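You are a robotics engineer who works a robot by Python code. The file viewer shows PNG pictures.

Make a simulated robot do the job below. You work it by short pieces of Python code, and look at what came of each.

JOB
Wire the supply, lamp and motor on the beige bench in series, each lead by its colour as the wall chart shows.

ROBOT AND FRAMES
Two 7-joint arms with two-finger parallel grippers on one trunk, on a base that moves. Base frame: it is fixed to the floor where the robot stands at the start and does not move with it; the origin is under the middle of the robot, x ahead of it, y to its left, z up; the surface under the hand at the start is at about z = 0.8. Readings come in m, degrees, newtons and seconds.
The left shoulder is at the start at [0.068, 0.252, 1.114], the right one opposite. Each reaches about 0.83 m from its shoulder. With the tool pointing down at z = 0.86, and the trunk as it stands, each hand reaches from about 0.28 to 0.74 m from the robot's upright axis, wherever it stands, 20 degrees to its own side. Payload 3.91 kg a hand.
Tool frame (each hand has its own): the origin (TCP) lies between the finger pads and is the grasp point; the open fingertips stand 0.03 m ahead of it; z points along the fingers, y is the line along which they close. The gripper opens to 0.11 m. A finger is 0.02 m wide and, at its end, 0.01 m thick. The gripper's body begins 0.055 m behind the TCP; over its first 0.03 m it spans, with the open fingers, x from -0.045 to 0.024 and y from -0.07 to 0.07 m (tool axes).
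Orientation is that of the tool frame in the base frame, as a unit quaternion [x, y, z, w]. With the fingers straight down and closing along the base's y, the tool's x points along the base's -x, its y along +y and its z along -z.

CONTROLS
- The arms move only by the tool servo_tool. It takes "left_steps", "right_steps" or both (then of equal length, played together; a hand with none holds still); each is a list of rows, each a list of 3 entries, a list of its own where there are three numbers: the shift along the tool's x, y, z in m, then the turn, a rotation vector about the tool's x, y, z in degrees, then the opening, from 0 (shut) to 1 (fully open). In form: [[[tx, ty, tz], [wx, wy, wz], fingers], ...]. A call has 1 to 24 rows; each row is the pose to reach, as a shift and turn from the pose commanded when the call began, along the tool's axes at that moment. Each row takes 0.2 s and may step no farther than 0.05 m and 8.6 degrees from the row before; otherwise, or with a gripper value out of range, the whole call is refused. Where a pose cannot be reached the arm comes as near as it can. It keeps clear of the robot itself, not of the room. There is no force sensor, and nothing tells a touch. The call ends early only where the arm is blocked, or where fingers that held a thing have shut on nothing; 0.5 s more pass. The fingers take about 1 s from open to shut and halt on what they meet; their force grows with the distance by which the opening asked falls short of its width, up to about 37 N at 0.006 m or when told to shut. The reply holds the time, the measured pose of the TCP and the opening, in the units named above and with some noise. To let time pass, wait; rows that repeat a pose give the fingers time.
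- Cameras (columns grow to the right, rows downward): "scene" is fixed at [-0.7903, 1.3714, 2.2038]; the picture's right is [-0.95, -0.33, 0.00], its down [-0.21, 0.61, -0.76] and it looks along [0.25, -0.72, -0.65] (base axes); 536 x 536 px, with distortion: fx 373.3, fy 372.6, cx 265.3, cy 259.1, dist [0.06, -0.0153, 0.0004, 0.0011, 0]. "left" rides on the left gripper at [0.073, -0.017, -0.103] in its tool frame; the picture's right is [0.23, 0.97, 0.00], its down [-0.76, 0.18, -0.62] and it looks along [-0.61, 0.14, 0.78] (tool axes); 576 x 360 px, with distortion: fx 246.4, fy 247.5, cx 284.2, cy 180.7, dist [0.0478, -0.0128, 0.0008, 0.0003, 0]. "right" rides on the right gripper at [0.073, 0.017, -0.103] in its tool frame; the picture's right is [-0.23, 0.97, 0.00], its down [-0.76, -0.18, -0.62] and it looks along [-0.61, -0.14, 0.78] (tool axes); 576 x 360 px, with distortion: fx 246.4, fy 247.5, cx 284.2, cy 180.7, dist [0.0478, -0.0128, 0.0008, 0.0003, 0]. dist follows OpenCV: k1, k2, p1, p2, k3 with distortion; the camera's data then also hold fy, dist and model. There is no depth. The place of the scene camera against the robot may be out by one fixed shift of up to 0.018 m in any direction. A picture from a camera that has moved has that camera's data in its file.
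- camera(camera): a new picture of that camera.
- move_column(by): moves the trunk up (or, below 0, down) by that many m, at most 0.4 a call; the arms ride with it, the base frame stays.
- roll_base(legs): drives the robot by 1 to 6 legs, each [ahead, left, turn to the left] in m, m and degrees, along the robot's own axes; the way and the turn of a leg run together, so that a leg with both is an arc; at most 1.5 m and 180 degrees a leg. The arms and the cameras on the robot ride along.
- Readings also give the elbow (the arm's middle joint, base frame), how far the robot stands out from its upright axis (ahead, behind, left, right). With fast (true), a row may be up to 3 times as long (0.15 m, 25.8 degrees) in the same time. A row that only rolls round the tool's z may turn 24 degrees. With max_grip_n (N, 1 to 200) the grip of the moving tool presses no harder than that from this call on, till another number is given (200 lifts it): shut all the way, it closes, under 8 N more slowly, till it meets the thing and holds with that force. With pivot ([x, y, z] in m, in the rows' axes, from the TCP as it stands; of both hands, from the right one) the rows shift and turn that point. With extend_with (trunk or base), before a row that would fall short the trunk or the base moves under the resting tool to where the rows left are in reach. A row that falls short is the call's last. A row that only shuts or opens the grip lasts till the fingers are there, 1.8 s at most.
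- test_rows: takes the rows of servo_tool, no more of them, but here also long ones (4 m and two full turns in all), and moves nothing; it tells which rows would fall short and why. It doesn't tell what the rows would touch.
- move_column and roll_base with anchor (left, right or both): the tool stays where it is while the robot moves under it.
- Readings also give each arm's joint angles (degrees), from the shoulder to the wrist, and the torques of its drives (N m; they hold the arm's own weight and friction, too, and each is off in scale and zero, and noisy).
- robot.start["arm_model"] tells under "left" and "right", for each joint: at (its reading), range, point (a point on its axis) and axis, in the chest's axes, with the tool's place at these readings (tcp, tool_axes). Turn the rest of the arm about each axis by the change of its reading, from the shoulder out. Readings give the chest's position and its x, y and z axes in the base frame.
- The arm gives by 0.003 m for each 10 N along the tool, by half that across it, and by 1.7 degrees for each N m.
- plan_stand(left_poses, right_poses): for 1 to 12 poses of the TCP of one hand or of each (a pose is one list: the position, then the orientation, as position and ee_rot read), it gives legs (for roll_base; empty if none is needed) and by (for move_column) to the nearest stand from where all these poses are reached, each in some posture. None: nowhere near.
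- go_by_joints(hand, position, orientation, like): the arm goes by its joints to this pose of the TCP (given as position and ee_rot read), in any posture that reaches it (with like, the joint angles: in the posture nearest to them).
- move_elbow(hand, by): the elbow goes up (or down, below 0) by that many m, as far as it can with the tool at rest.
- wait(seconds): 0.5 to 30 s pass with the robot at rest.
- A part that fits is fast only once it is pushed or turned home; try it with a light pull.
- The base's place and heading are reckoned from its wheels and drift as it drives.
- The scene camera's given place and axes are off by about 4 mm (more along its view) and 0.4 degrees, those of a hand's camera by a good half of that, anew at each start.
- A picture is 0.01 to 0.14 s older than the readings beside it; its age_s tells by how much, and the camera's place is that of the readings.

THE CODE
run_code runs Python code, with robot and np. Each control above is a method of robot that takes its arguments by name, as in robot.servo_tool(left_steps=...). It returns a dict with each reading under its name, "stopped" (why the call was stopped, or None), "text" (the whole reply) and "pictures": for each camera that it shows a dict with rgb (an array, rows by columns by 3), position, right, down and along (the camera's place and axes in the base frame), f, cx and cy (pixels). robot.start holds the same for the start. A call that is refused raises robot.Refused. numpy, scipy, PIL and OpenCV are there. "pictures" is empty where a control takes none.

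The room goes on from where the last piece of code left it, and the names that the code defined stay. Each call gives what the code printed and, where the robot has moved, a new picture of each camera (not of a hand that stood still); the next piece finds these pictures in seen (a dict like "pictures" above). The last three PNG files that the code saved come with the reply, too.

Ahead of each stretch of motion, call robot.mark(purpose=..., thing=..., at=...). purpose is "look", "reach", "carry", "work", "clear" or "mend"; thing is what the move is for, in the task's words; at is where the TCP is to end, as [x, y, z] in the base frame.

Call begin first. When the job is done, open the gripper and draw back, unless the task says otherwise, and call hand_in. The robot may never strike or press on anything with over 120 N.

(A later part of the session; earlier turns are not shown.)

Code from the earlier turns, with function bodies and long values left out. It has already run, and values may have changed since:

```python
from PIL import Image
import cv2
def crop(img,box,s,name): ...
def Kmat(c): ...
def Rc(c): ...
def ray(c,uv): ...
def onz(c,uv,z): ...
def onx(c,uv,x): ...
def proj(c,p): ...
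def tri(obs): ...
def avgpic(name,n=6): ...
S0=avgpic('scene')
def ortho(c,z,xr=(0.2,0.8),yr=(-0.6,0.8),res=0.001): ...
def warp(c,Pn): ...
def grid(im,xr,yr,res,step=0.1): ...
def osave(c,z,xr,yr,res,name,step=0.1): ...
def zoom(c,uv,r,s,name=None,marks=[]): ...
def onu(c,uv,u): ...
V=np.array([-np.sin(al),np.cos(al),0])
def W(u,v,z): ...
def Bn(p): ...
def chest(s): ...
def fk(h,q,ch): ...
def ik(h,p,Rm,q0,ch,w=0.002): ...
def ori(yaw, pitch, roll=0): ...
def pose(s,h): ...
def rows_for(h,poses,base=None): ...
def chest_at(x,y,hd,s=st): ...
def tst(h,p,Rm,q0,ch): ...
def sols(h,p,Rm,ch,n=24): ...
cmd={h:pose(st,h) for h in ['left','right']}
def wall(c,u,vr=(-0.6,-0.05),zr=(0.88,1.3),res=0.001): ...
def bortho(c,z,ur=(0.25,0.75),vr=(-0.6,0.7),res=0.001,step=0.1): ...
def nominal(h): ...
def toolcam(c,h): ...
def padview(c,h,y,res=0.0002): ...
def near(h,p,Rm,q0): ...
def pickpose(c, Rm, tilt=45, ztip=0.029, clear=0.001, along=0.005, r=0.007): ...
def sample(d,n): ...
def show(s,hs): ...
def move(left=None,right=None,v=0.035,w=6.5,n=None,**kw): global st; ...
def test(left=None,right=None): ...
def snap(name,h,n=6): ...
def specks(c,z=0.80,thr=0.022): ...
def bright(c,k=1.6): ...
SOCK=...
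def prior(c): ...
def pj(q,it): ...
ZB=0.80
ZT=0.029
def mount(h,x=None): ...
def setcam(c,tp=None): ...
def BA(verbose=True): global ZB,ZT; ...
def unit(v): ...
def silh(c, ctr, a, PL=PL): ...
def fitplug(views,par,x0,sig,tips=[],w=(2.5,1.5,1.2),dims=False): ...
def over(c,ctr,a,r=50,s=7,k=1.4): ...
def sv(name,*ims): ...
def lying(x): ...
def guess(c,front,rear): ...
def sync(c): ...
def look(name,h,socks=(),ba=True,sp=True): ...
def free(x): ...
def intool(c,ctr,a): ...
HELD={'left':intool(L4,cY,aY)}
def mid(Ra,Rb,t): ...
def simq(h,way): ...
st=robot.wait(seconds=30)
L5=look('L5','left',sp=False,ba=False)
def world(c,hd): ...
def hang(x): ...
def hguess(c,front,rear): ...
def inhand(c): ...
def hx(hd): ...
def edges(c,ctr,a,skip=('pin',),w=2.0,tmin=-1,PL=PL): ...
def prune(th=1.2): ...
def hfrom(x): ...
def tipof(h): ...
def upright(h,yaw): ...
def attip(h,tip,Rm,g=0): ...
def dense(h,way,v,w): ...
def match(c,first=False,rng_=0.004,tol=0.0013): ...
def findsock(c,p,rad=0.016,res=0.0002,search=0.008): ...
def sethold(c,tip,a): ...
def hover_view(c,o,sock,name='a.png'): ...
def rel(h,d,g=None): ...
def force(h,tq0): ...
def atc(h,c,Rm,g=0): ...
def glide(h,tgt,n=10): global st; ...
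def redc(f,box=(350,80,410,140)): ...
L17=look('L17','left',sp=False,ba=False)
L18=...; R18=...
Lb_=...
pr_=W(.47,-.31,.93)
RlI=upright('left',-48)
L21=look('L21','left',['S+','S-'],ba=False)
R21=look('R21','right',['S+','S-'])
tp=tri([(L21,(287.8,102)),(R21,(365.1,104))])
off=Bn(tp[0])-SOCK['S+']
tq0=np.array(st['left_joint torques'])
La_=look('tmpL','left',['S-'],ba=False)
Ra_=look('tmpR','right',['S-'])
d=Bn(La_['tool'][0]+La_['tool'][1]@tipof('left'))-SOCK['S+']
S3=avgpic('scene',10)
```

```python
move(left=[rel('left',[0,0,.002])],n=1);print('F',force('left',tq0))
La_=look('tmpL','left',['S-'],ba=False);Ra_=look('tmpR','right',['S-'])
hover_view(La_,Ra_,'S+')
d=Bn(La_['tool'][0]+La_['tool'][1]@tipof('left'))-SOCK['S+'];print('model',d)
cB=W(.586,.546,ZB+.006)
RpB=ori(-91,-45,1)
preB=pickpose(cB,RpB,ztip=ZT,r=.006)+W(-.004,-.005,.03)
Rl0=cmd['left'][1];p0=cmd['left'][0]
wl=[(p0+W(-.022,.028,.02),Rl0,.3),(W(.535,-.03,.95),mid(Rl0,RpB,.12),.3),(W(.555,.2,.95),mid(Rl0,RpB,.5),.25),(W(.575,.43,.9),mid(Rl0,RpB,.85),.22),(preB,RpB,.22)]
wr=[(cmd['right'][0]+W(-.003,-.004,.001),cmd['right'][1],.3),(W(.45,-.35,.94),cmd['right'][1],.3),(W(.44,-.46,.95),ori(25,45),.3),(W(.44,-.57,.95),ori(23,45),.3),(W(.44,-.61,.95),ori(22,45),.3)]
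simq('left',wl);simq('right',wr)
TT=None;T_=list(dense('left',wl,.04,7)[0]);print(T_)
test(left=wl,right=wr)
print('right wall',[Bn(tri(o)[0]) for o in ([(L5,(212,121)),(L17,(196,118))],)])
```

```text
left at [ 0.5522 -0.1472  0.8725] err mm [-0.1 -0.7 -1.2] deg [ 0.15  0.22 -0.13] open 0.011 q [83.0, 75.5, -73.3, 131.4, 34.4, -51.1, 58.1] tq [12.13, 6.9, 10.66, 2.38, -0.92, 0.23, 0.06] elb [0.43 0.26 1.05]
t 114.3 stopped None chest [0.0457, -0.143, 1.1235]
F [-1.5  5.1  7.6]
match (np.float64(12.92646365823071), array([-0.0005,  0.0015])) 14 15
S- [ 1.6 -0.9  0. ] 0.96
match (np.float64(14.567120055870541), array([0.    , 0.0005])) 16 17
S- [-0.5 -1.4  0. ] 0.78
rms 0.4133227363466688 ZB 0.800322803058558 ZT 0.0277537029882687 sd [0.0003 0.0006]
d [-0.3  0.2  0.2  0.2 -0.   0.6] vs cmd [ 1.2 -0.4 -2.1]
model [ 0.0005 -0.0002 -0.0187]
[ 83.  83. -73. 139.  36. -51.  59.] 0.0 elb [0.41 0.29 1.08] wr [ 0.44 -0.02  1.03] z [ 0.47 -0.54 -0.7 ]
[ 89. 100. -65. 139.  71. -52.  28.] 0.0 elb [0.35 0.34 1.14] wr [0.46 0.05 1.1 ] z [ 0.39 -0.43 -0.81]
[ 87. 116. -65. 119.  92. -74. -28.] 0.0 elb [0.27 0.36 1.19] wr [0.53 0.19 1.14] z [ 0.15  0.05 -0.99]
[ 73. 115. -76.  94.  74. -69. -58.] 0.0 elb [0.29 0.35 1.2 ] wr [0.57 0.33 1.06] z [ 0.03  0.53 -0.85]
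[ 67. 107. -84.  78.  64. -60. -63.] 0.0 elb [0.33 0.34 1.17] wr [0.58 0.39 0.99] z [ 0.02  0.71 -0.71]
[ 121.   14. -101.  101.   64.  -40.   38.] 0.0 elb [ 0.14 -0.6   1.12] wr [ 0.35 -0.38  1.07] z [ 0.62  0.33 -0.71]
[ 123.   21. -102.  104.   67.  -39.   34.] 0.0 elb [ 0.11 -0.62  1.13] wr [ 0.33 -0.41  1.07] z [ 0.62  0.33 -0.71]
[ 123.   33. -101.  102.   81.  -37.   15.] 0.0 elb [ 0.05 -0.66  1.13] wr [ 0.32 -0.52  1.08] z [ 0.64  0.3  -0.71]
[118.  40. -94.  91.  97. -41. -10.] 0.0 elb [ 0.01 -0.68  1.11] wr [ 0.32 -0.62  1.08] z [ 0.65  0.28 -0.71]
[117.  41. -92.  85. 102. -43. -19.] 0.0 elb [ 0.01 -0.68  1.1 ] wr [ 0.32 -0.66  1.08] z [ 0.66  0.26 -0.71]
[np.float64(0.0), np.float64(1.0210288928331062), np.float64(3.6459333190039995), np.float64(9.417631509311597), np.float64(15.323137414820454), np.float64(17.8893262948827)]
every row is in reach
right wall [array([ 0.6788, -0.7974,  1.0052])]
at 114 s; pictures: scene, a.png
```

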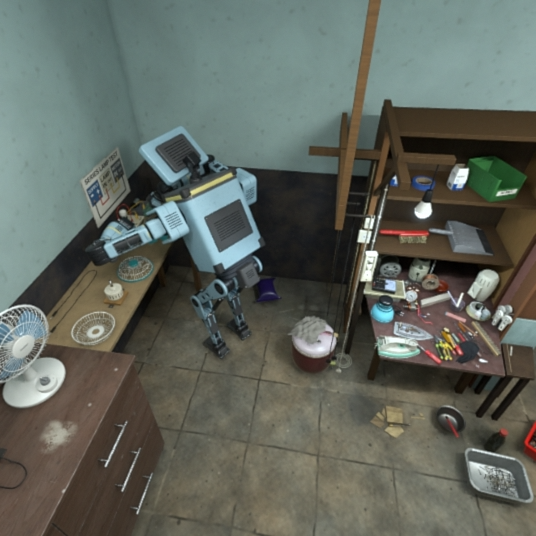

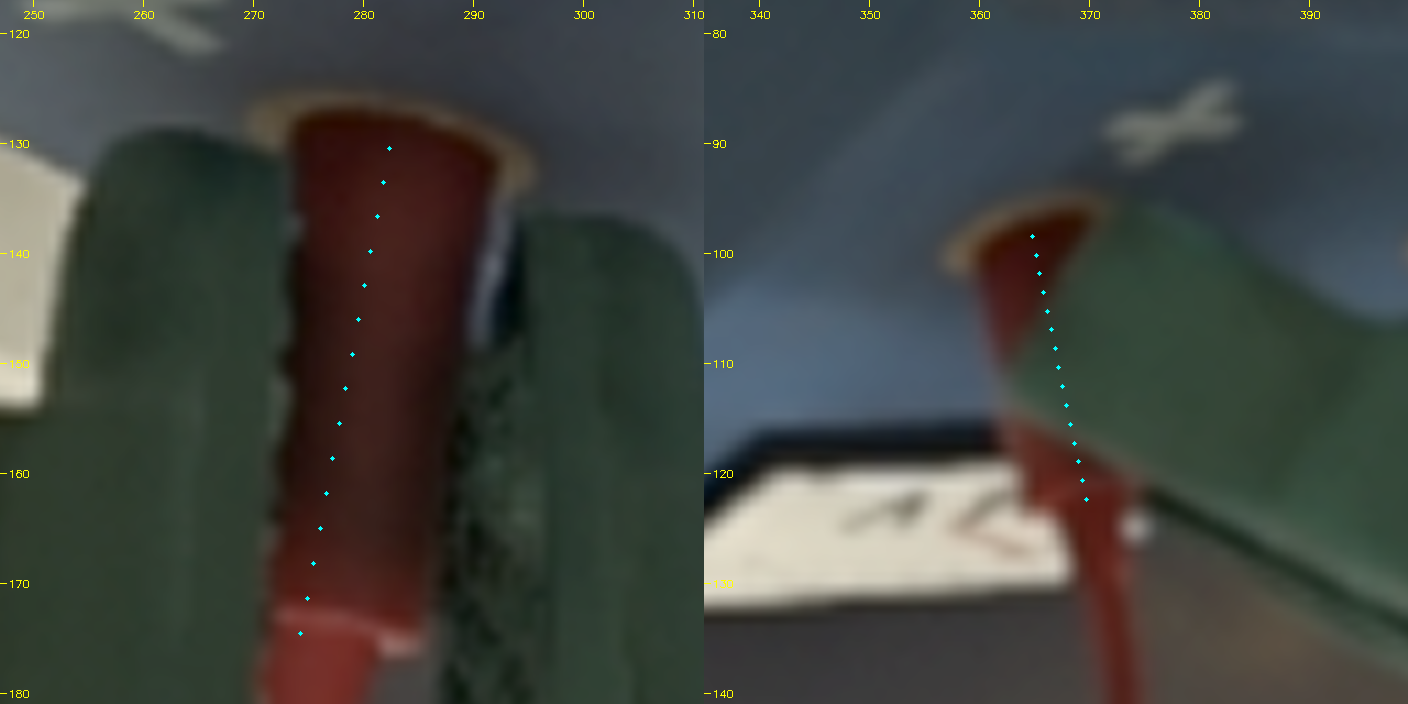

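```python
TT=None
robot.mark(purpose='clear',thing='red plug in supply +',at=wl[0][0].tolist())
move(left=[rel('left',[0,0,-.002],.3)],n=1)
TT=[0]+[t+.7 for t in T_[1:]]
robot.mark(purpose='reach',thing='black lead',at=pickpose(cB,RpB,ztip=ZT,r=.006).tolist())
move(left=wl,right=wr);TT=None
L22=look('L22','left',ba=False);R22=look('R22','right',['MO'])
sv('a.png',over(L22,cB,V,60,7))
```

```text
left at [ 0.5519 -0.1474  0.8738] err mm [-0.3 -0.9  2.1] deg [-0.13 -0.13  0.15] open 0.0331 q [82.9, 75.6, -73.3, 131.5, 33.9, -51.3, 58.2] tq [10.34, 5.58, 8.2, 2.07, -0.55, 0.37, 0.06] elb [0.43 0.26 1.05]
t 115.0 stopped None chest [0.0452, -0.1427, 1.1236]
left at [0.5808 0.524  0.8598] err mm [-0.5  0.5  1.8] deg [0.12 0.14 0.03] open 0.0242 q [67.9, 107.6, -83.9, 77.9, 64.0, -60.8, -63.6] tq [1.39, 16.4, 6.39, -3.98, -0.79, -0.3, 0.1] elb [0.32 0.34 1.17]
right at [ 0.4409 -0.6091  0.9491] err mm [ 0.9  0.9 -0.9] deg [-0.04  0.09 -0.12] open 0.0335 q [119.9, 40.8, -96.3, 84.4, 105.2, -41.1, -19.7] tq [16.91, -1.13, 9.57, -0.49, 0.07, 0.93, 0.08] elb [ 0.01 -0.68  1.11]
t 119.7 stopped None chest [0.0454, -0.1414, 1.1206]
match (np.float64(0.0), array([-0.004, -0.004])) 0 27
match (np.float64(9.041863075065564), array([0.0005, 0.0005])) 10 11
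MO [-0.7 -0.2  0. ] 0.87
rms 0.4089287161055641 ZB 0.8003072958947607 ZT 0.027756272503198502 sd [0.0003 0.0006]
d [ 0.   0.   0.2  0.4 -0.1 -0.6] vs cmd [ 0.6  0.6 -1.5]
at 120 s; pictures: scene, right, left, a.png
```

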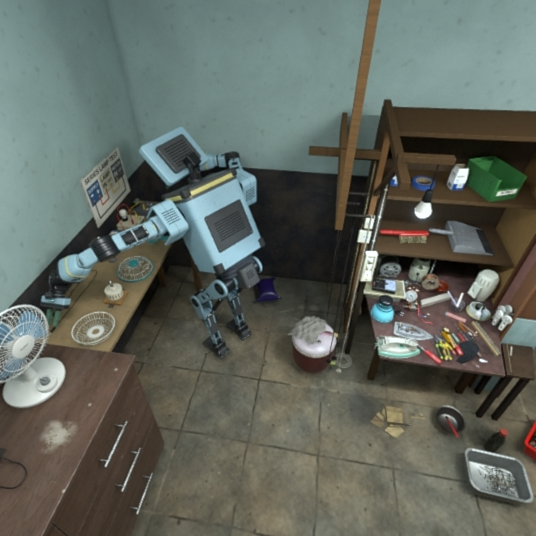

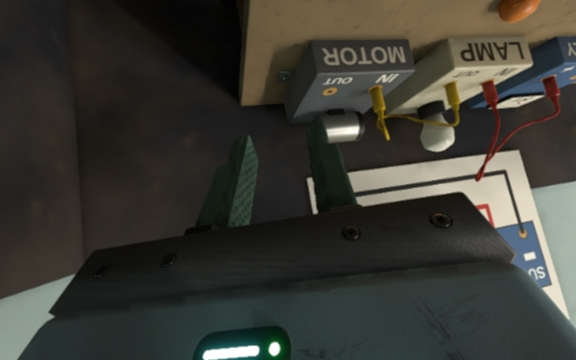

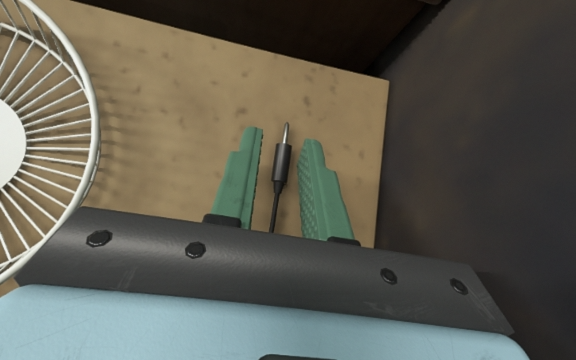

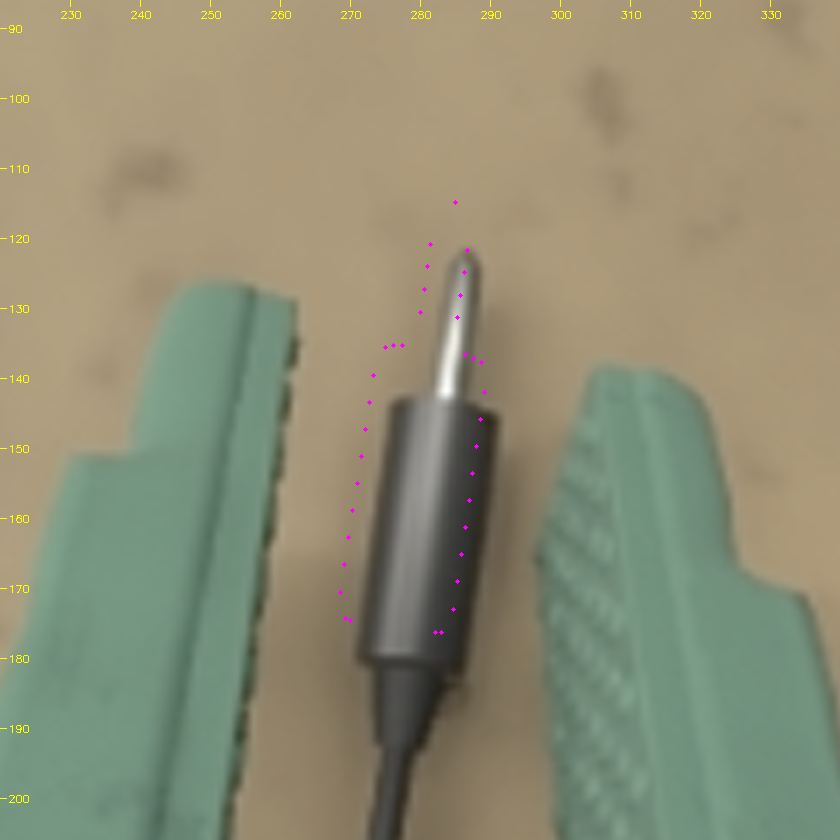

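```python
g=guess(L22,(283.6,144.2),(278.4,181.5))
x=fitplug([(L22,{})],lying,g,[.003,.003,.1],tips=[(L22,(286.8,121.4))],w=(1.5,1.2));print(g,np.degrees(x[2]))
cB,aB=lying(x);sync(L22);sync(R22)
RpB=ori(np.degrees(x[2])-180,-45,0.5);pg=pickpose(cB,RpB,ztip=ZT,r=.006,clear=.0003,along=.0055)
robot.mark(purpose='reach',thing='black lead',at=pg.tolist())
move(left=[(pg+[0,0,.014],RpB,.22),(pg,RpB,.22)],n=4)
L23=look('L23','left',ba=False)
sv('a.png',over(L23,cB,aB,60,7))
print(intool(L23,cB,aB))
```

```text
fit [0.5883 0.541  1.5749] sd [0.0001 0.0001 0.0059] rms 0.53 [26]
[np.float64(0.5882537266238493), np.float64(0.5414565278238654), np.float64(1.5778203029834912)] 90.23505516258682
left at [0.5874 0.5208 0.8285] err mm [-0.8 -2.2  1.2] deg [-0.08  0.2   0.18] open 0.0242 q [66.6, 102.5, -85.1, 73.0, 64.4, -59.7, -62.1] tq [2.19, 16.15, 5.79, -3.05, -0.58, -0.18, 0.09] elb [0.34 0.34 1.15]
t 120.7 stopped None chest [0.0454, -0.1416, 1.1206]
match (np.float64(0.0), array([-0.004, -0.004])) 0 28
(array([-0.0024,  0.0004,  0.029 ]), array([ 0.7061, -0.0032,  0.7081]))
at 121 s; pictures: scene, left, a.png
```

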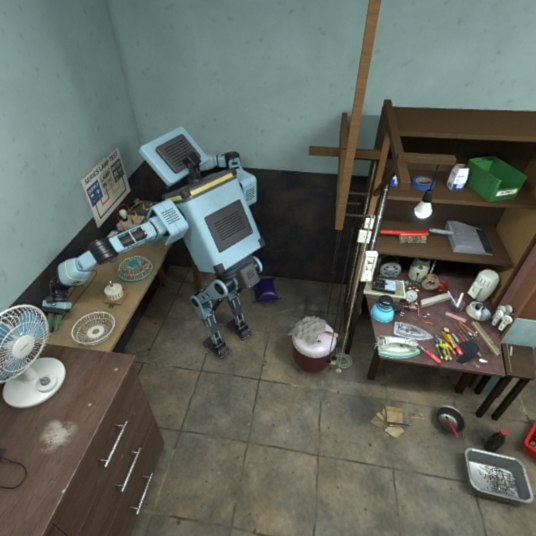

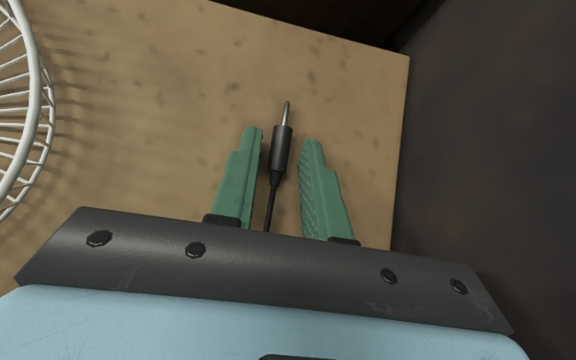

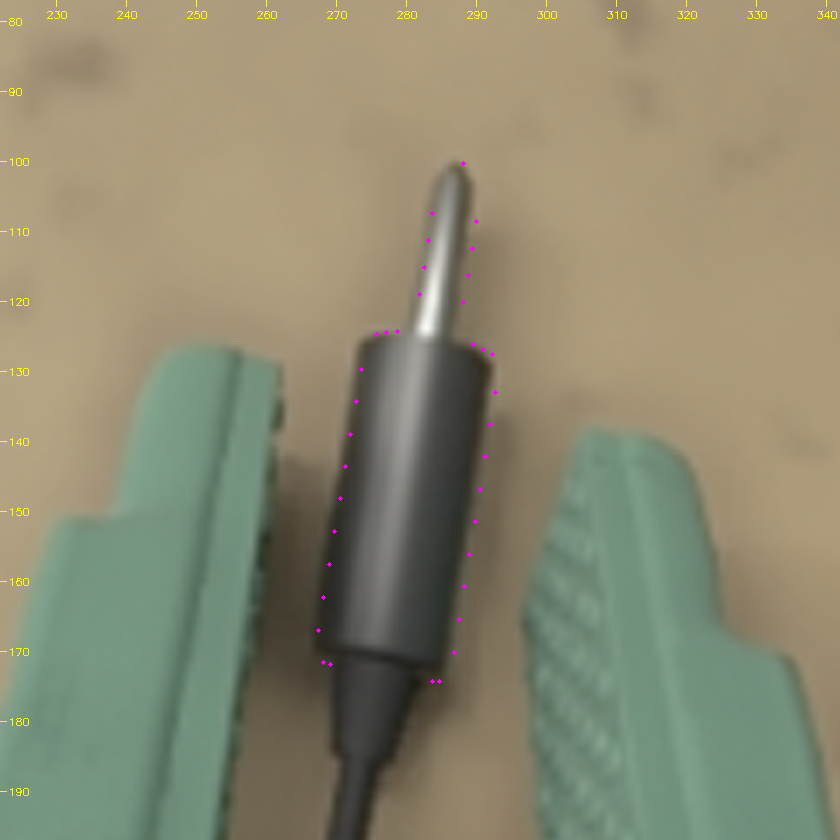

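```python
move(left=[rel('left',[0,0,-.0004],0)],n=1)
L24=look('L24','left',ba=False,sp=False)
HELD['left']=hfrom([-.0024,0,.0293,np.pi/4,0]);sync(L24)
sv('a.png',over(L24,*world(L24,HELD['left']),55,7))
Ra=cmd['left'][1];Rh=ori(-48,45);RlI=ori(-25,45)
wl=[atc('left',[.578,.51,.89],mid(Ra,Rh,.04)),atc('left',[.555,.27,1.08],mid(Ra,Rh,.42)),atc('left',[.525,0.0,1.17],mid(Ra,Rh,.8)),atc('left',[.485,-.25,1.18],Rh)]
wl2=[atc('left',[.50,-.4,1.07],ori(-35,45)),atc('left',[.555,-.495,.95],RlI),attip('left',SOCK['MO']+[0,0,.007],RlI),attip('left',SOCK['MO']+[0,0,-.03],RlI)]
simq('left',wl+wl2)
print(dense('left',wl,.04,6.5)[0])
sm=sample(dense('left',wl,.04,6.5),20)
print(robot.test_rows(left_steps=rows_for('left',sm+wl2))['text'])
```

```text
left at [0.587  0.5213 0.8291] err mm [-1.2 -1.7  2.2] deg [0.1  0.18 0.17] open 0.0106 q [66.6, 102.5, -85.2, 73.0, 64.4, -59.8, -62.0] tq [2.76, 15.5, 6.0, -3.1, -0.58, 0.09, 0.11] elb [0.34 0.34 1.15]
t 121.2 stopped None chest [0.0453, -0.1417, 1.1206]
[ 69. 114. -76.  86.  68. -69. -65.] 0.0 elb [0.3  0.35 1.2 ] wr [0.58 0.37 1.06] z [ 0.    0.67 -0.75]
[ 74. 125. -38. 105. 105. -94. -47.] 0.0 elb [0.25 0.35 1.25] wr [0.53 0.24 1.3 ] z [ 0.1   0.17 -0.98]
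[ 59. 131.  -5. 120. 132. -67.  -3.] 0.0 elb [0.25 0.31 1.32] wr [0.45 0.07 1.36] z [ 0.33 -0.33 -0.88]
[ 24. 147.  34. 124. 112. -39.  54.] 0.0001 elb [0.31 0.16 1.4 ] wr [ 0.38 -0.13  1.33] z [ 0.47 -0.53 -0.71]
[-44. 147.  90. 115.  61. -79.  82.] 0.035 elb [0.5  0.02 1.2 ] wr [ 0.39 -0.27  1.22] z [ 0.58 -0.41 -0.71]
[-64. 147.  90. 105.  41. -63.  85.] 0.1085 elb [0.51 0.01 1.1 ] wr [ 0.45 -0.29  1.09] z [ 0.64 -0.3  -0.71]
[-66. 147.  83. 101.  37. -55.  88.] 0.119 elb [0.51 0.02 1.08] wr [ 0.47 -0.29  1.03] z [ 0.64 -0.3  -0.71]
[-66. 147.  79. 100.  35. -52.  91.] 0.1248 elb [0.51 0.02 1.08] wr [ 0.47 -0.28  1.01] z [ 0.64 -0.3  -0.71]
[ 0.      2.2654  9.7475 16.5552 22.7764]
left hand would fall short: row 21, 22, 23, 24 (row 21: joint 2 at its end (1 is at the shoulder); short by 0.059 m and 5.0 degrees; another posture of the arm reaches the last pose; with extend_with the robot looks for a place from which the rows are in reach)
at 121 s; pictures: scene, left, a.png
```

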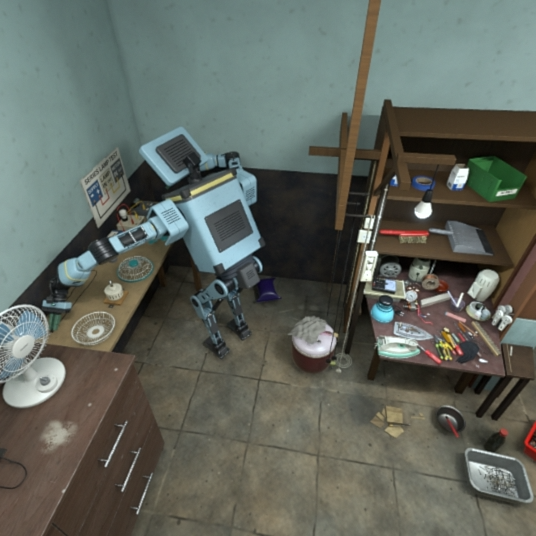

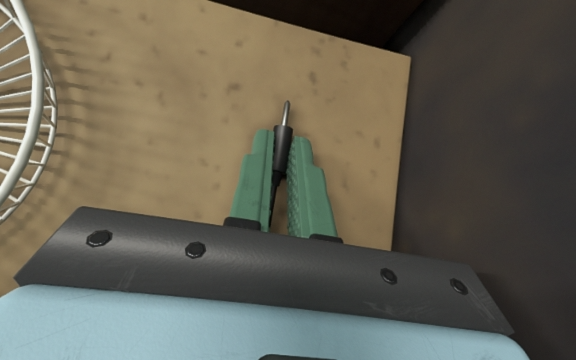

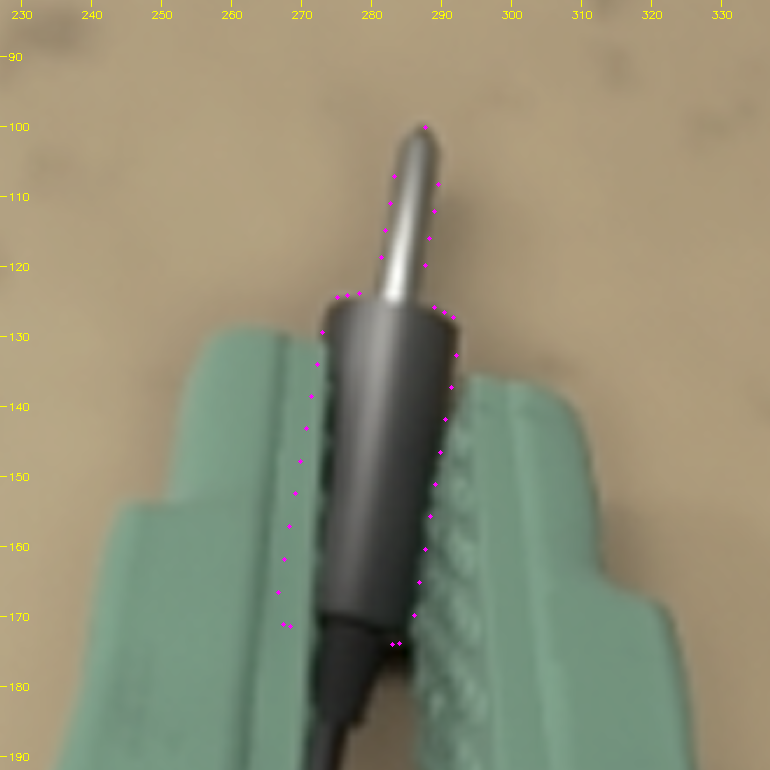

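```python
wl=[atc('left',[.578,.51,.88],mid(Ra,Rh,.04)),atc('left',[.565,.27,.99],mid(Ra,Rh,.48)),atc('left',[.555,0.01,1.06],mid(Ra,Rh,.93)),atc('left',[.485,-.22,1.16],Rh)]
simq('left',wl+wl2)
print(dense('left',wl,.04,6.5)[0])
sm=sample(dense('left',wl,.04,6.5),20)
print(robot.test_rows(left_steps=rows_for('left',sm+wl2))['text'])
print('red loop top',Bn(tri([(R22,(478,180)),(R21,(275,232))])[0]))
```

```text
[ 69. 113. -77.  85.  68. -68. -64.] 0.0 elb [0.31 0.35 1.19] wr [0.58 0.37 1.05] z [ 0.    0.67 -0.75]
[ 83. 123. -56. 109. 101. -81. -43.] 0.0 elb [0.25 0.36 1.22] wr [0.53 0.25 1.21] z [ 0.13  0.08 -0.99]
[ 92. 113. -45. 133. 102. -59.  10.] 0.0 elb [0.28 0.36 1.18] wr [0.46 0.11 1.23] z [ 0.42 -0.47 -0.78]
[129.  54. -57. 130.  81. -97.  60.] 0.0001 elb [0.5  0.14 1.17] wr [ 0.38 -0.1   1.31] z [ 0.47 -0.53 -0.71]
[124.  23. -76. 108.  54. -97.  77.] 0.0 elb [ 0.5  -0.04  1.15] wr [ 0.37 -0.31  1.22] z [ 0.58 -0.41 -0.71]
[115.   8. -86.  78.  41. -85.  81.] 0.0 elb [ 0.46 -0.12  1.09] wr [ 0.41 -0.43  1.1 ] z [ 0.64 -0.3  -0.71]
[109.   6. -89.  71.  36. -77.  82.] 0.0 elb [ 0.45 -0.13  1.06] wr [ 0.43 -0.44  1.03] z [ 0.64 -0.3  -0.71]
[106.   5. -91.  69.  34. -74.  83.] 0.0 elb [ 0.45 -0.13  1.04] wr [ 0.43 -0.44  1.  ] z [ 0.64 -0.3  -0.71]
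[ 0.      2.0324  8.6197 15.3566 21.8205]
every row is in reach
red loop top [ 0.609  -0.2796  0.9699]
at 121 s; pictures: scene
```

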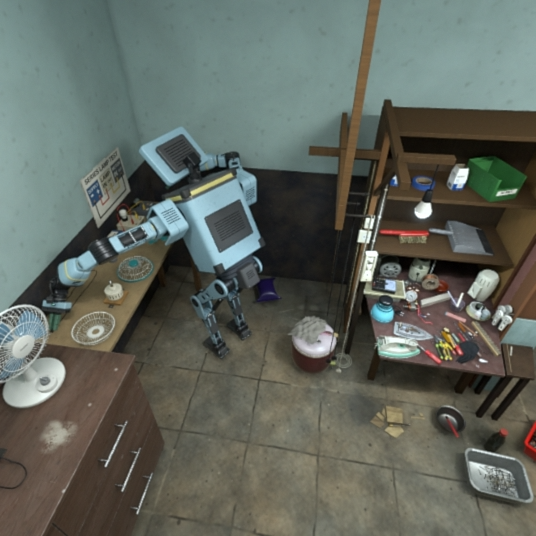

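```python
robot.mark(purpose='carry',thing='black lead to motor OUT',at=attip('left',SOCK['MO']-[0,0,.018],RlI)[0].tolist())
move(left=wl,v=.04,n=24)
S4=avgpic('scene',4)
Image.fromarray(bortho(S4,.805)).save('a.png')
pic=robot.camera(camera='right')['pictures']['right'];sv('b.png',cv2.resize(bright(pic,1.3)['rgb'][::-1,::-1],None,fx=2,fy=2,interpolation=cv2.INTER_CUBIC))
```

```text
left at [ 0.4694 -0.2028  1.1791] err mm [-0.7  0.5  0.1] deg [ 0.02 -0.16  0.1 ] open 0.0105 q [121.7, 51.2, -49.3, 130.9, 78.5, -101.1, 59.0] tq [12.81, 0.15, 7.4, -2.3, -0.74, 0.47, 0.02] elb [0.5  0.13 1.15]
t 126.5 stopped None chest [0.0434, -0.1426, 1.1262]
at 127 s; pictures: scene, left, a.png, b.png
```

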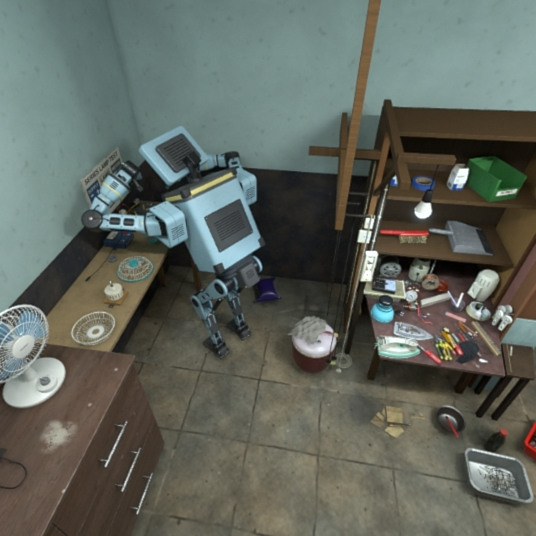

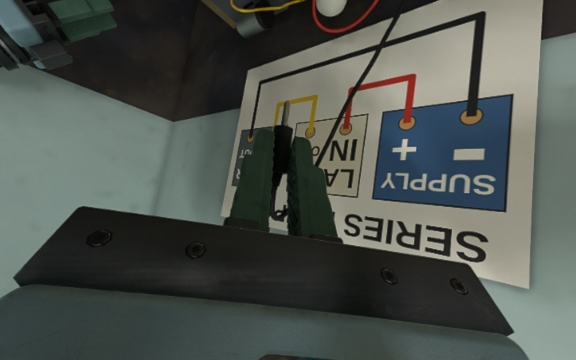

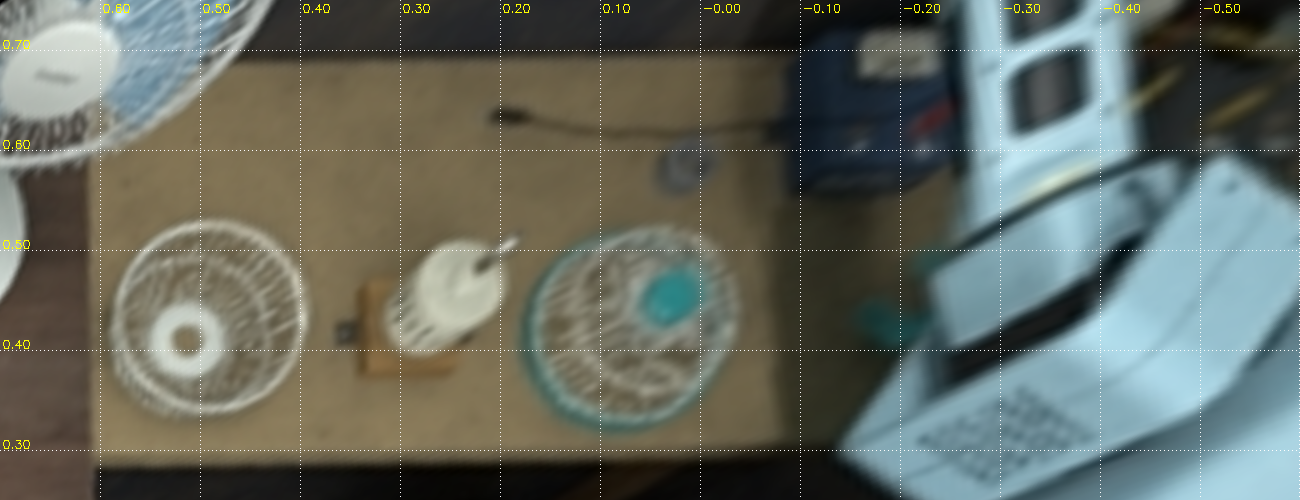

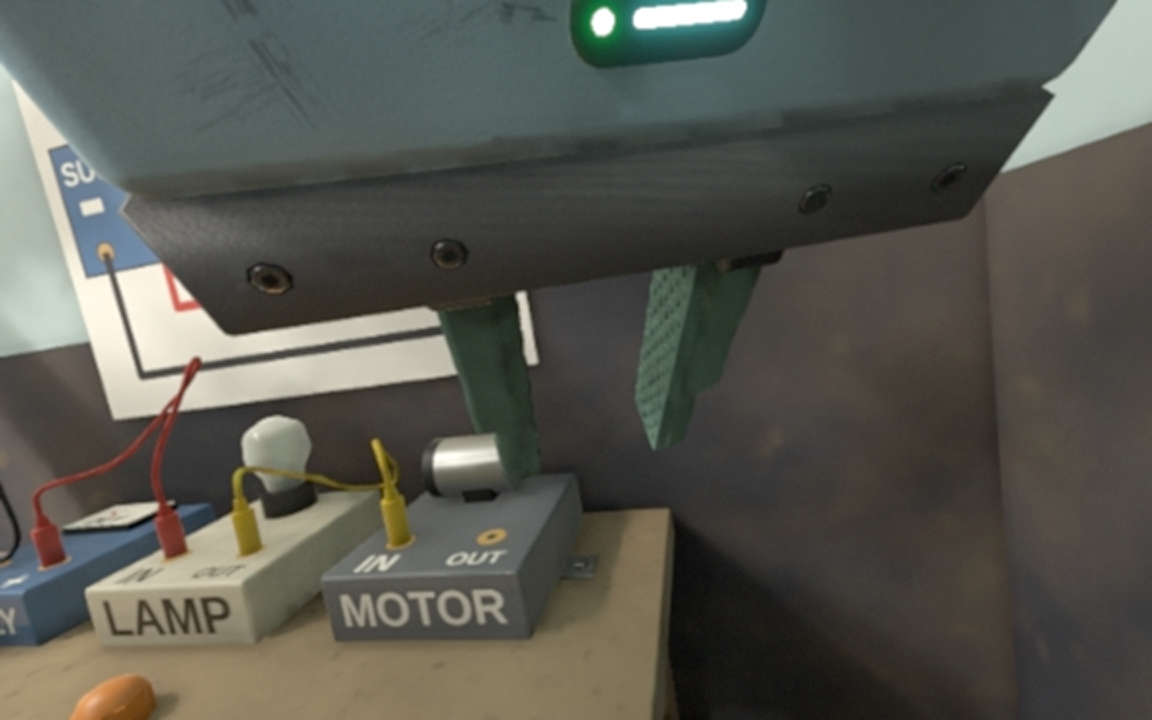

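```python
L25=look('L25','left',ba=False,sp=False);sync(L25)
wl2=[atc('left',[.50,-.34,1.085],ori(-39,45)),atc('left',[.52,-.44,.98],ori(-30,45)),atc('left',[.555,-.498,.915],RlI),attip('left',SOCK['MO']+[0,0,.008],RlI)]
move(left=wl2,v=.024)
L26=look('L26','left',['MO'],ba=False);R26=look('R26','right',['MO'])
hover_view(L26,R26,'MO')
sv('b.png',over(L26,*world(L26,HELD['left']),55,6,1.8),over(R26,*world(L26,HELD['left']),40,8,1.8))
S5=avgpic('scene',4)
Image.fromarray(bortho(S5,.805)).save('c.png')
```

```text
left at [ 0.5508 -0.4939  0.898 ] err mm [ 1.9  1.6 -1.5] deg [-0.05 -0.35  0.09] open 0.0109 q [104.6, 5.6, -82.9, 71.6, 30.8, -79.5, 78.2] tq [20.34, -1.86, 7.93, 1.66, -0.92, 0.32, 0.06] elb [ 0.45 -0.13  1.04]
t 131.1 stopped None chest [0.0444, -0.1429, 1.1236]
MO [ 1.2 -0.5  0. ] 0.98
match (np.float64(11.918052441452579), array([0.    , 0.0005])) 14 17
MO [ 0.3 -0.4  0. ] 0.87
rms 0.415678855148073 ZB 0.8003133345997798 ZT 0.027746728921974783 sd [0.0003 0.0006]
d [ 0.2  0.6 -0.3  0.3  0.1 -1.3] vs cmd [-0.2 -0.4  0.5]
at 131 s; pictures: scene, left, a.png, b.png, c.png
```

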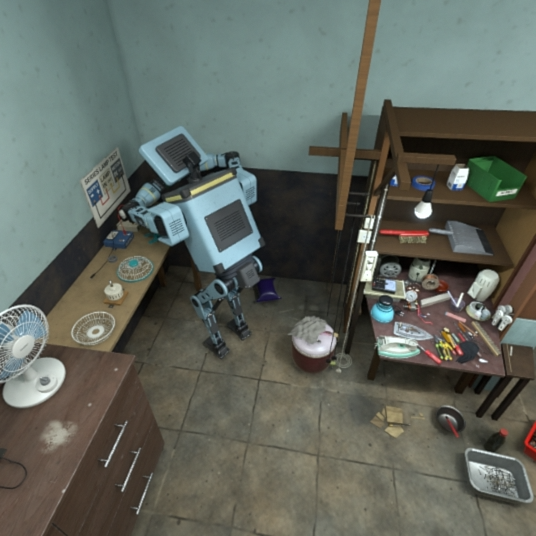

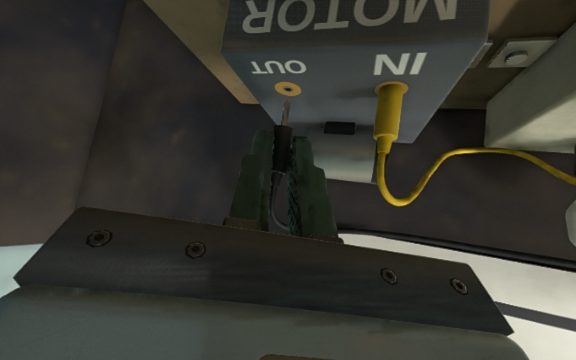

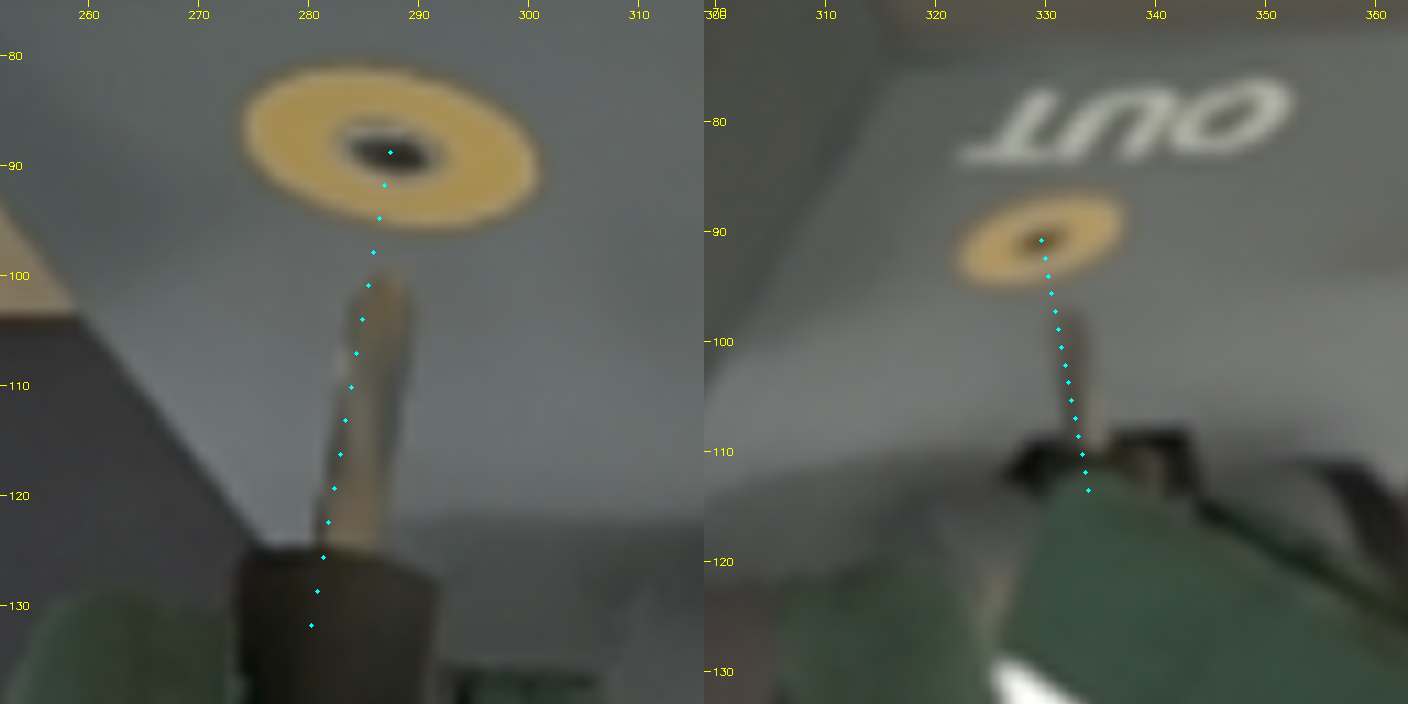

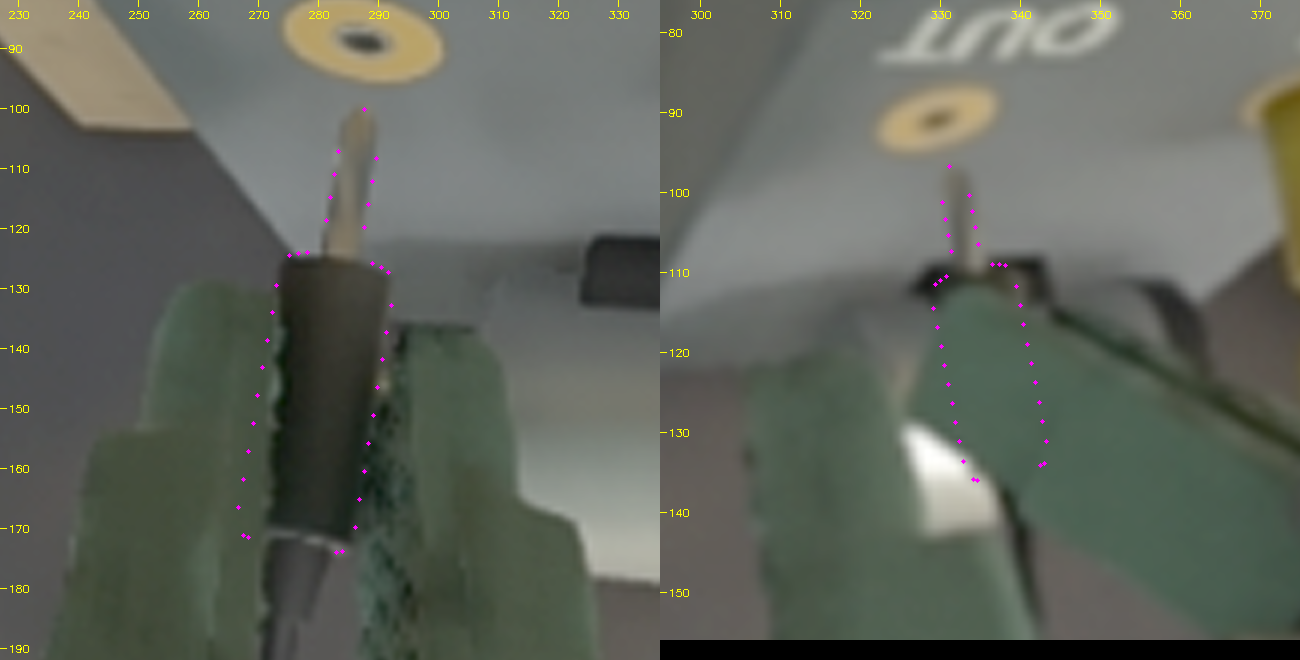

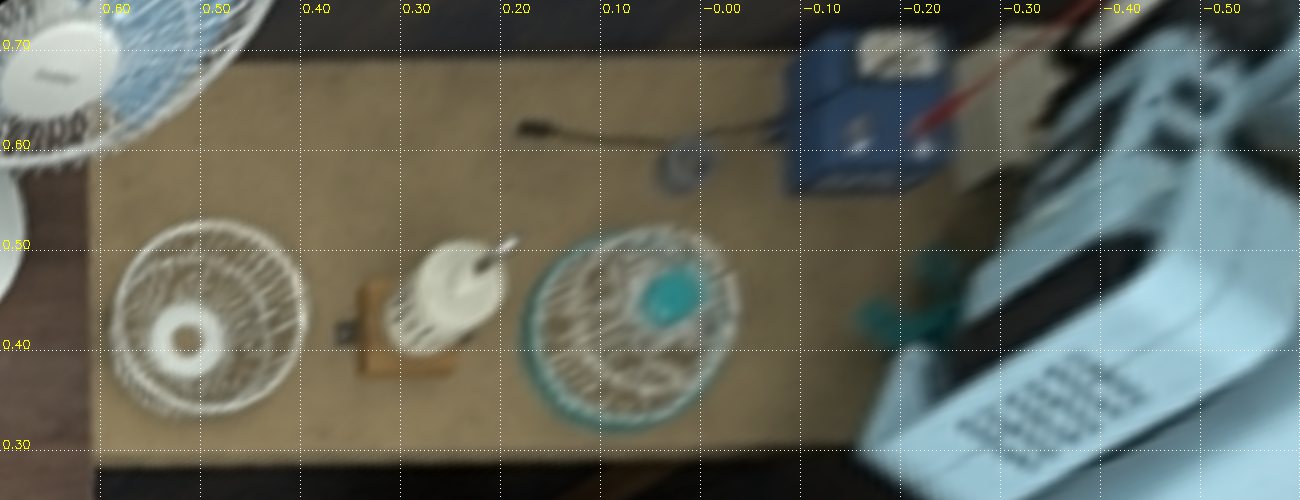

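```python
tp=tri([(L26,(287.4,99.3)),(R26,(331.9,96.3))]);off=Bn(tp[0])-SOCK['MO'];print(off,tp[1])
sethold(L26,tp[0],world(L26,HELD['left'])[1])
robot.mark(purpose='work',thing='black plug into motor OUT',at=(cmd['left'][0]-[0,0,.025]).tolist())
tq0=np.array(st['left_joint torques'])
move(left=[rel('left',[-off[0],-off[1],-.004]),rel('left',[-off[0],-off[1],-off[2]-.018-.0115])],n=8);print('F',force('left',tq0))
La_=look('tmpL','left',[],ba=False);Ra_=look('tmpR','right',[])
hover_view(La_,Ra_,'MO')
d=Bn(La_['tool'][0]+La_['tool'][1]@tipof('left'))-SOCK['MO'];print('model',d)
def up(c,name): sv(name,cv2.resize(bright(c,1.3)['rgb'][::-1,::-1],None,fx=2,fy=2,interpolation=cv2.INTER_CUBIC))
up(Ra_,'b.png')
```

```text
[-0.0005  0.0013  0.0071] [1.1696521679141415e-05, 1.1696521678890983e-05]
[np.float64(-0.0015051768381503542), np.float64(-0.00043466900363990364), np.float64(0.028065231252269018), np.float64(0.7853981633974484), np.float64(-2.8405709113641875e-17)]
left at [ 0.5494 -0.4958  0.8726] err mm [0.  1.  9.7] deg [ 0.02 -1.4   0.  ] open 0.0109 q [101.9, 4.8, -83.9, 69.7, 27.5, -77.2, 79.6] tq [10.27, -2.28, 3.35, 0.64, 1.79, 0.43, 0.15] elb [ 0.44 -0.13  1.02]
t 132.9 stopped None chest [0.0425, -0.1424, 1.125]
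F [ -1.1  -2.3 -16.7]
match (np.float64(10.409688150403277), array([-0.0005, -0.0005])) 12 14
rms 0.43110304529527843 ZB 0.8003066021539278 ZT 0.027696823247113124 sd [0.0003 0.0006]
d [ 0.4  0.1 -0.5  0.5  0.6 -0.5] vs cmd [-0.9  0.1  1. ]
model [-0.0009 -0.0004 -0.0178]
at 133 s; pictures: scene, left, a.png, b.png
```

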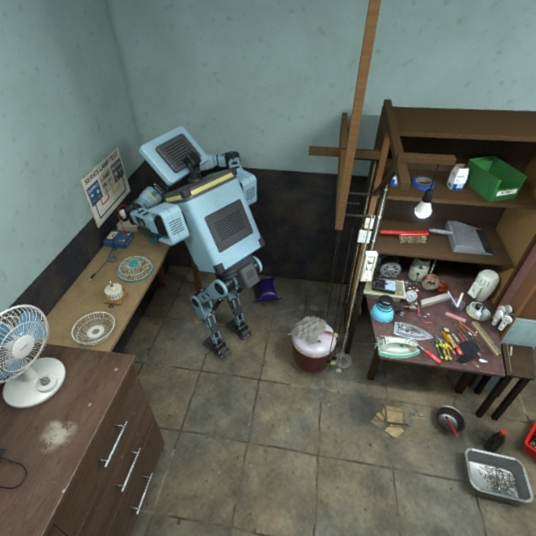

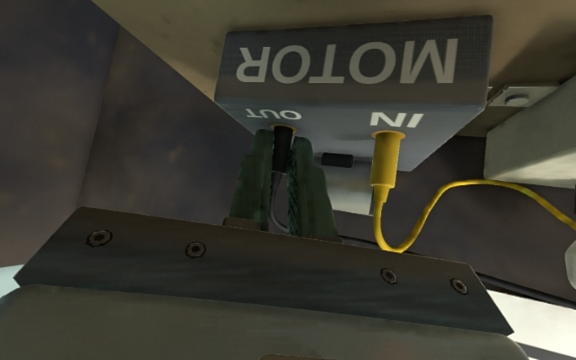

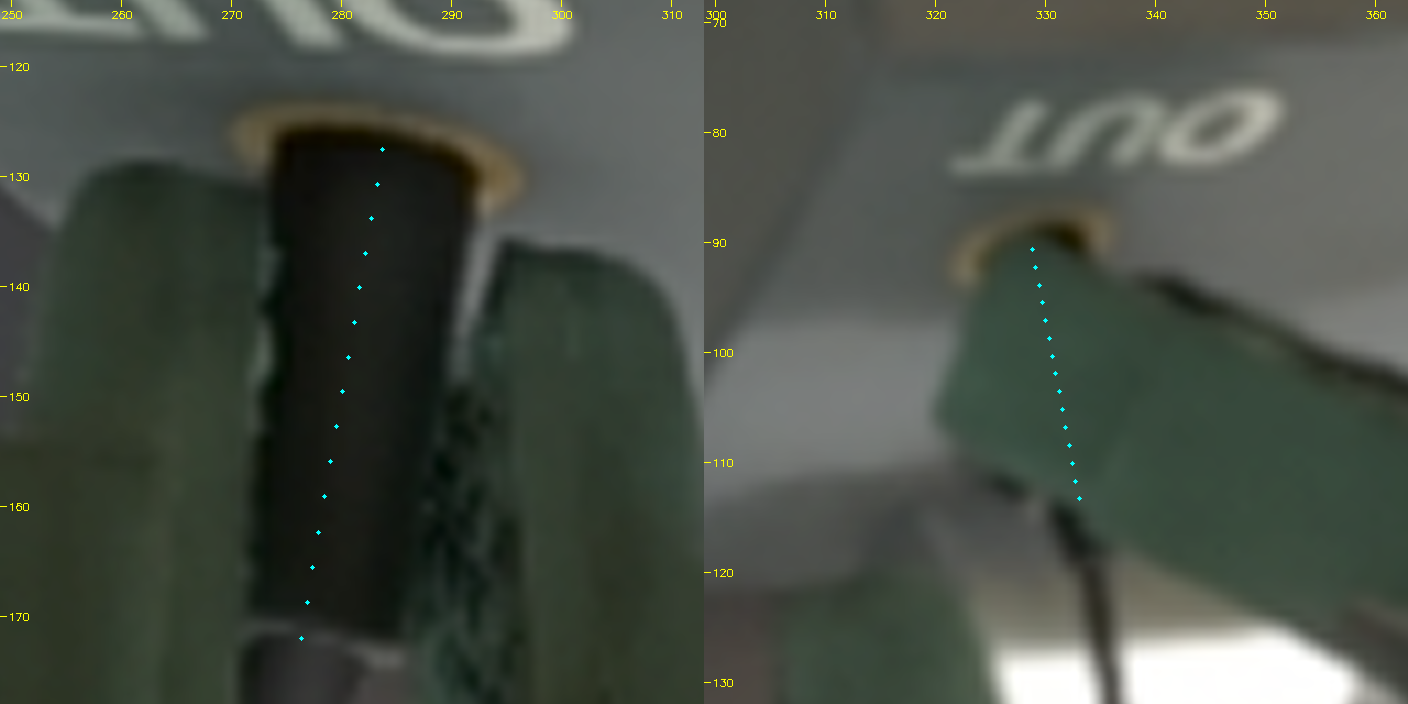

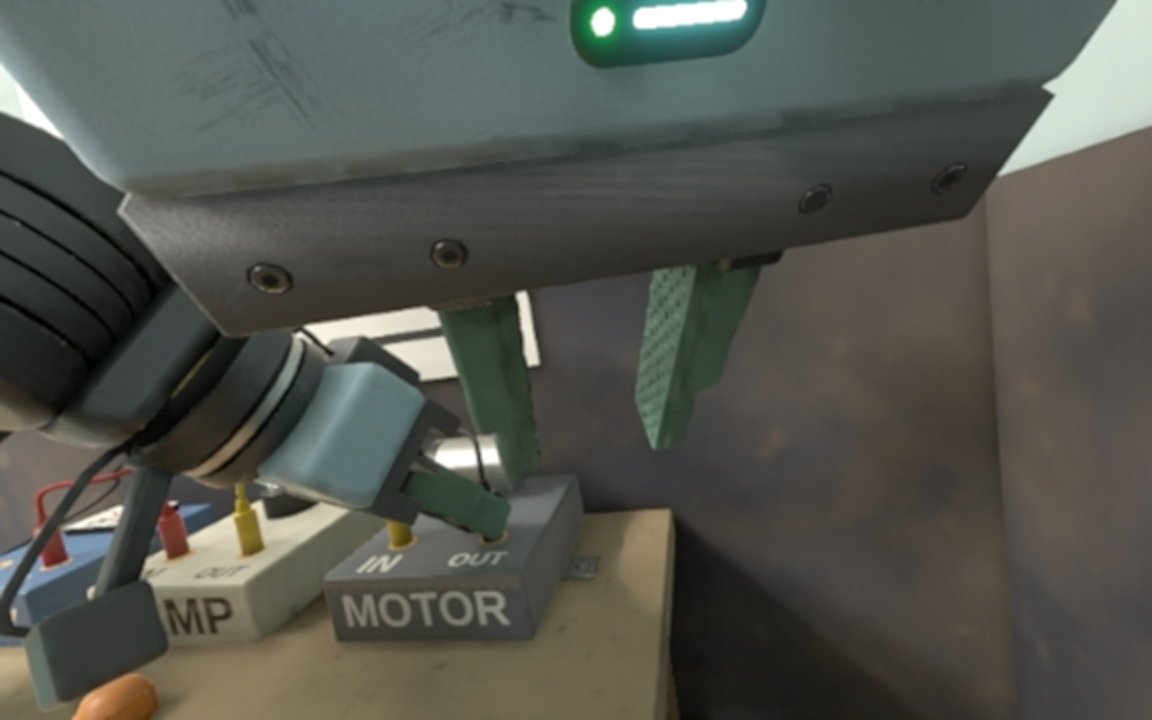

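```python
robot.mark(purpose='work',thing='light pull on black plug in motor OUT',at=(cmd['left'][0]+[0,0,.0135]).tolist())
move(left=[rel('left',[0,0,.0137])],n=3);print('F',force('left',tq0))
La_=look('tmpL','left',[],ba=False);Ra_=look('tmpR','right',[])
hover_view(La_,Ra_,'MO')
d=Bn(La_['tool'][0]+La_['tool'][1]@tipof('left'))-SOCK['MO'];print('model',d)
S5=avgpic('scene',8)
Image.fromarray(np.vstack([bortho(S5,.805,(.45,.75),(-.3,.65),.0007,.05),bortho(S3,.805,(.45,.75),(-.3,.65),.0007,.05)])).save('b.png')
```

```text
left at [ 0.5501 -0.4962  0.8737] err mm [ 0.7  0.6 -2.9] deg [ 0.13 -0.15  0.14] open 0.0109 q [102.1, 4.9, -83.2, 69.7, 28.7, -77.5, 78.5] tq [23.91, -1.08, 9.84, 1.68, -1.59, -0.06, 0.06] elb [ 0.44 -0.13  1.02]
t 133.7 stopped None chest [0.0453, -0.1423, 1.1229]
F [0.4 2.6 6.4]
match (np.float64(1.9515831615836792), array([0., 0.])) 2 2
match (np.float64(10.943868492265032), array([0.0005, 0.    ])) 12 15
rms 0.4270428255992182 ZB 0.800317743014977 ZT 0.02767643731210516 sd [0.0003 0.0006]
d [ 0.  -0.3  0.3  0.7  0.4 -0.8] vs cmd [ 0.3 -0.8 -0.1]
model [-0.0007 -0.0004 -0.0184]
at 134 s; pictures: scene, a.png, b.png
```

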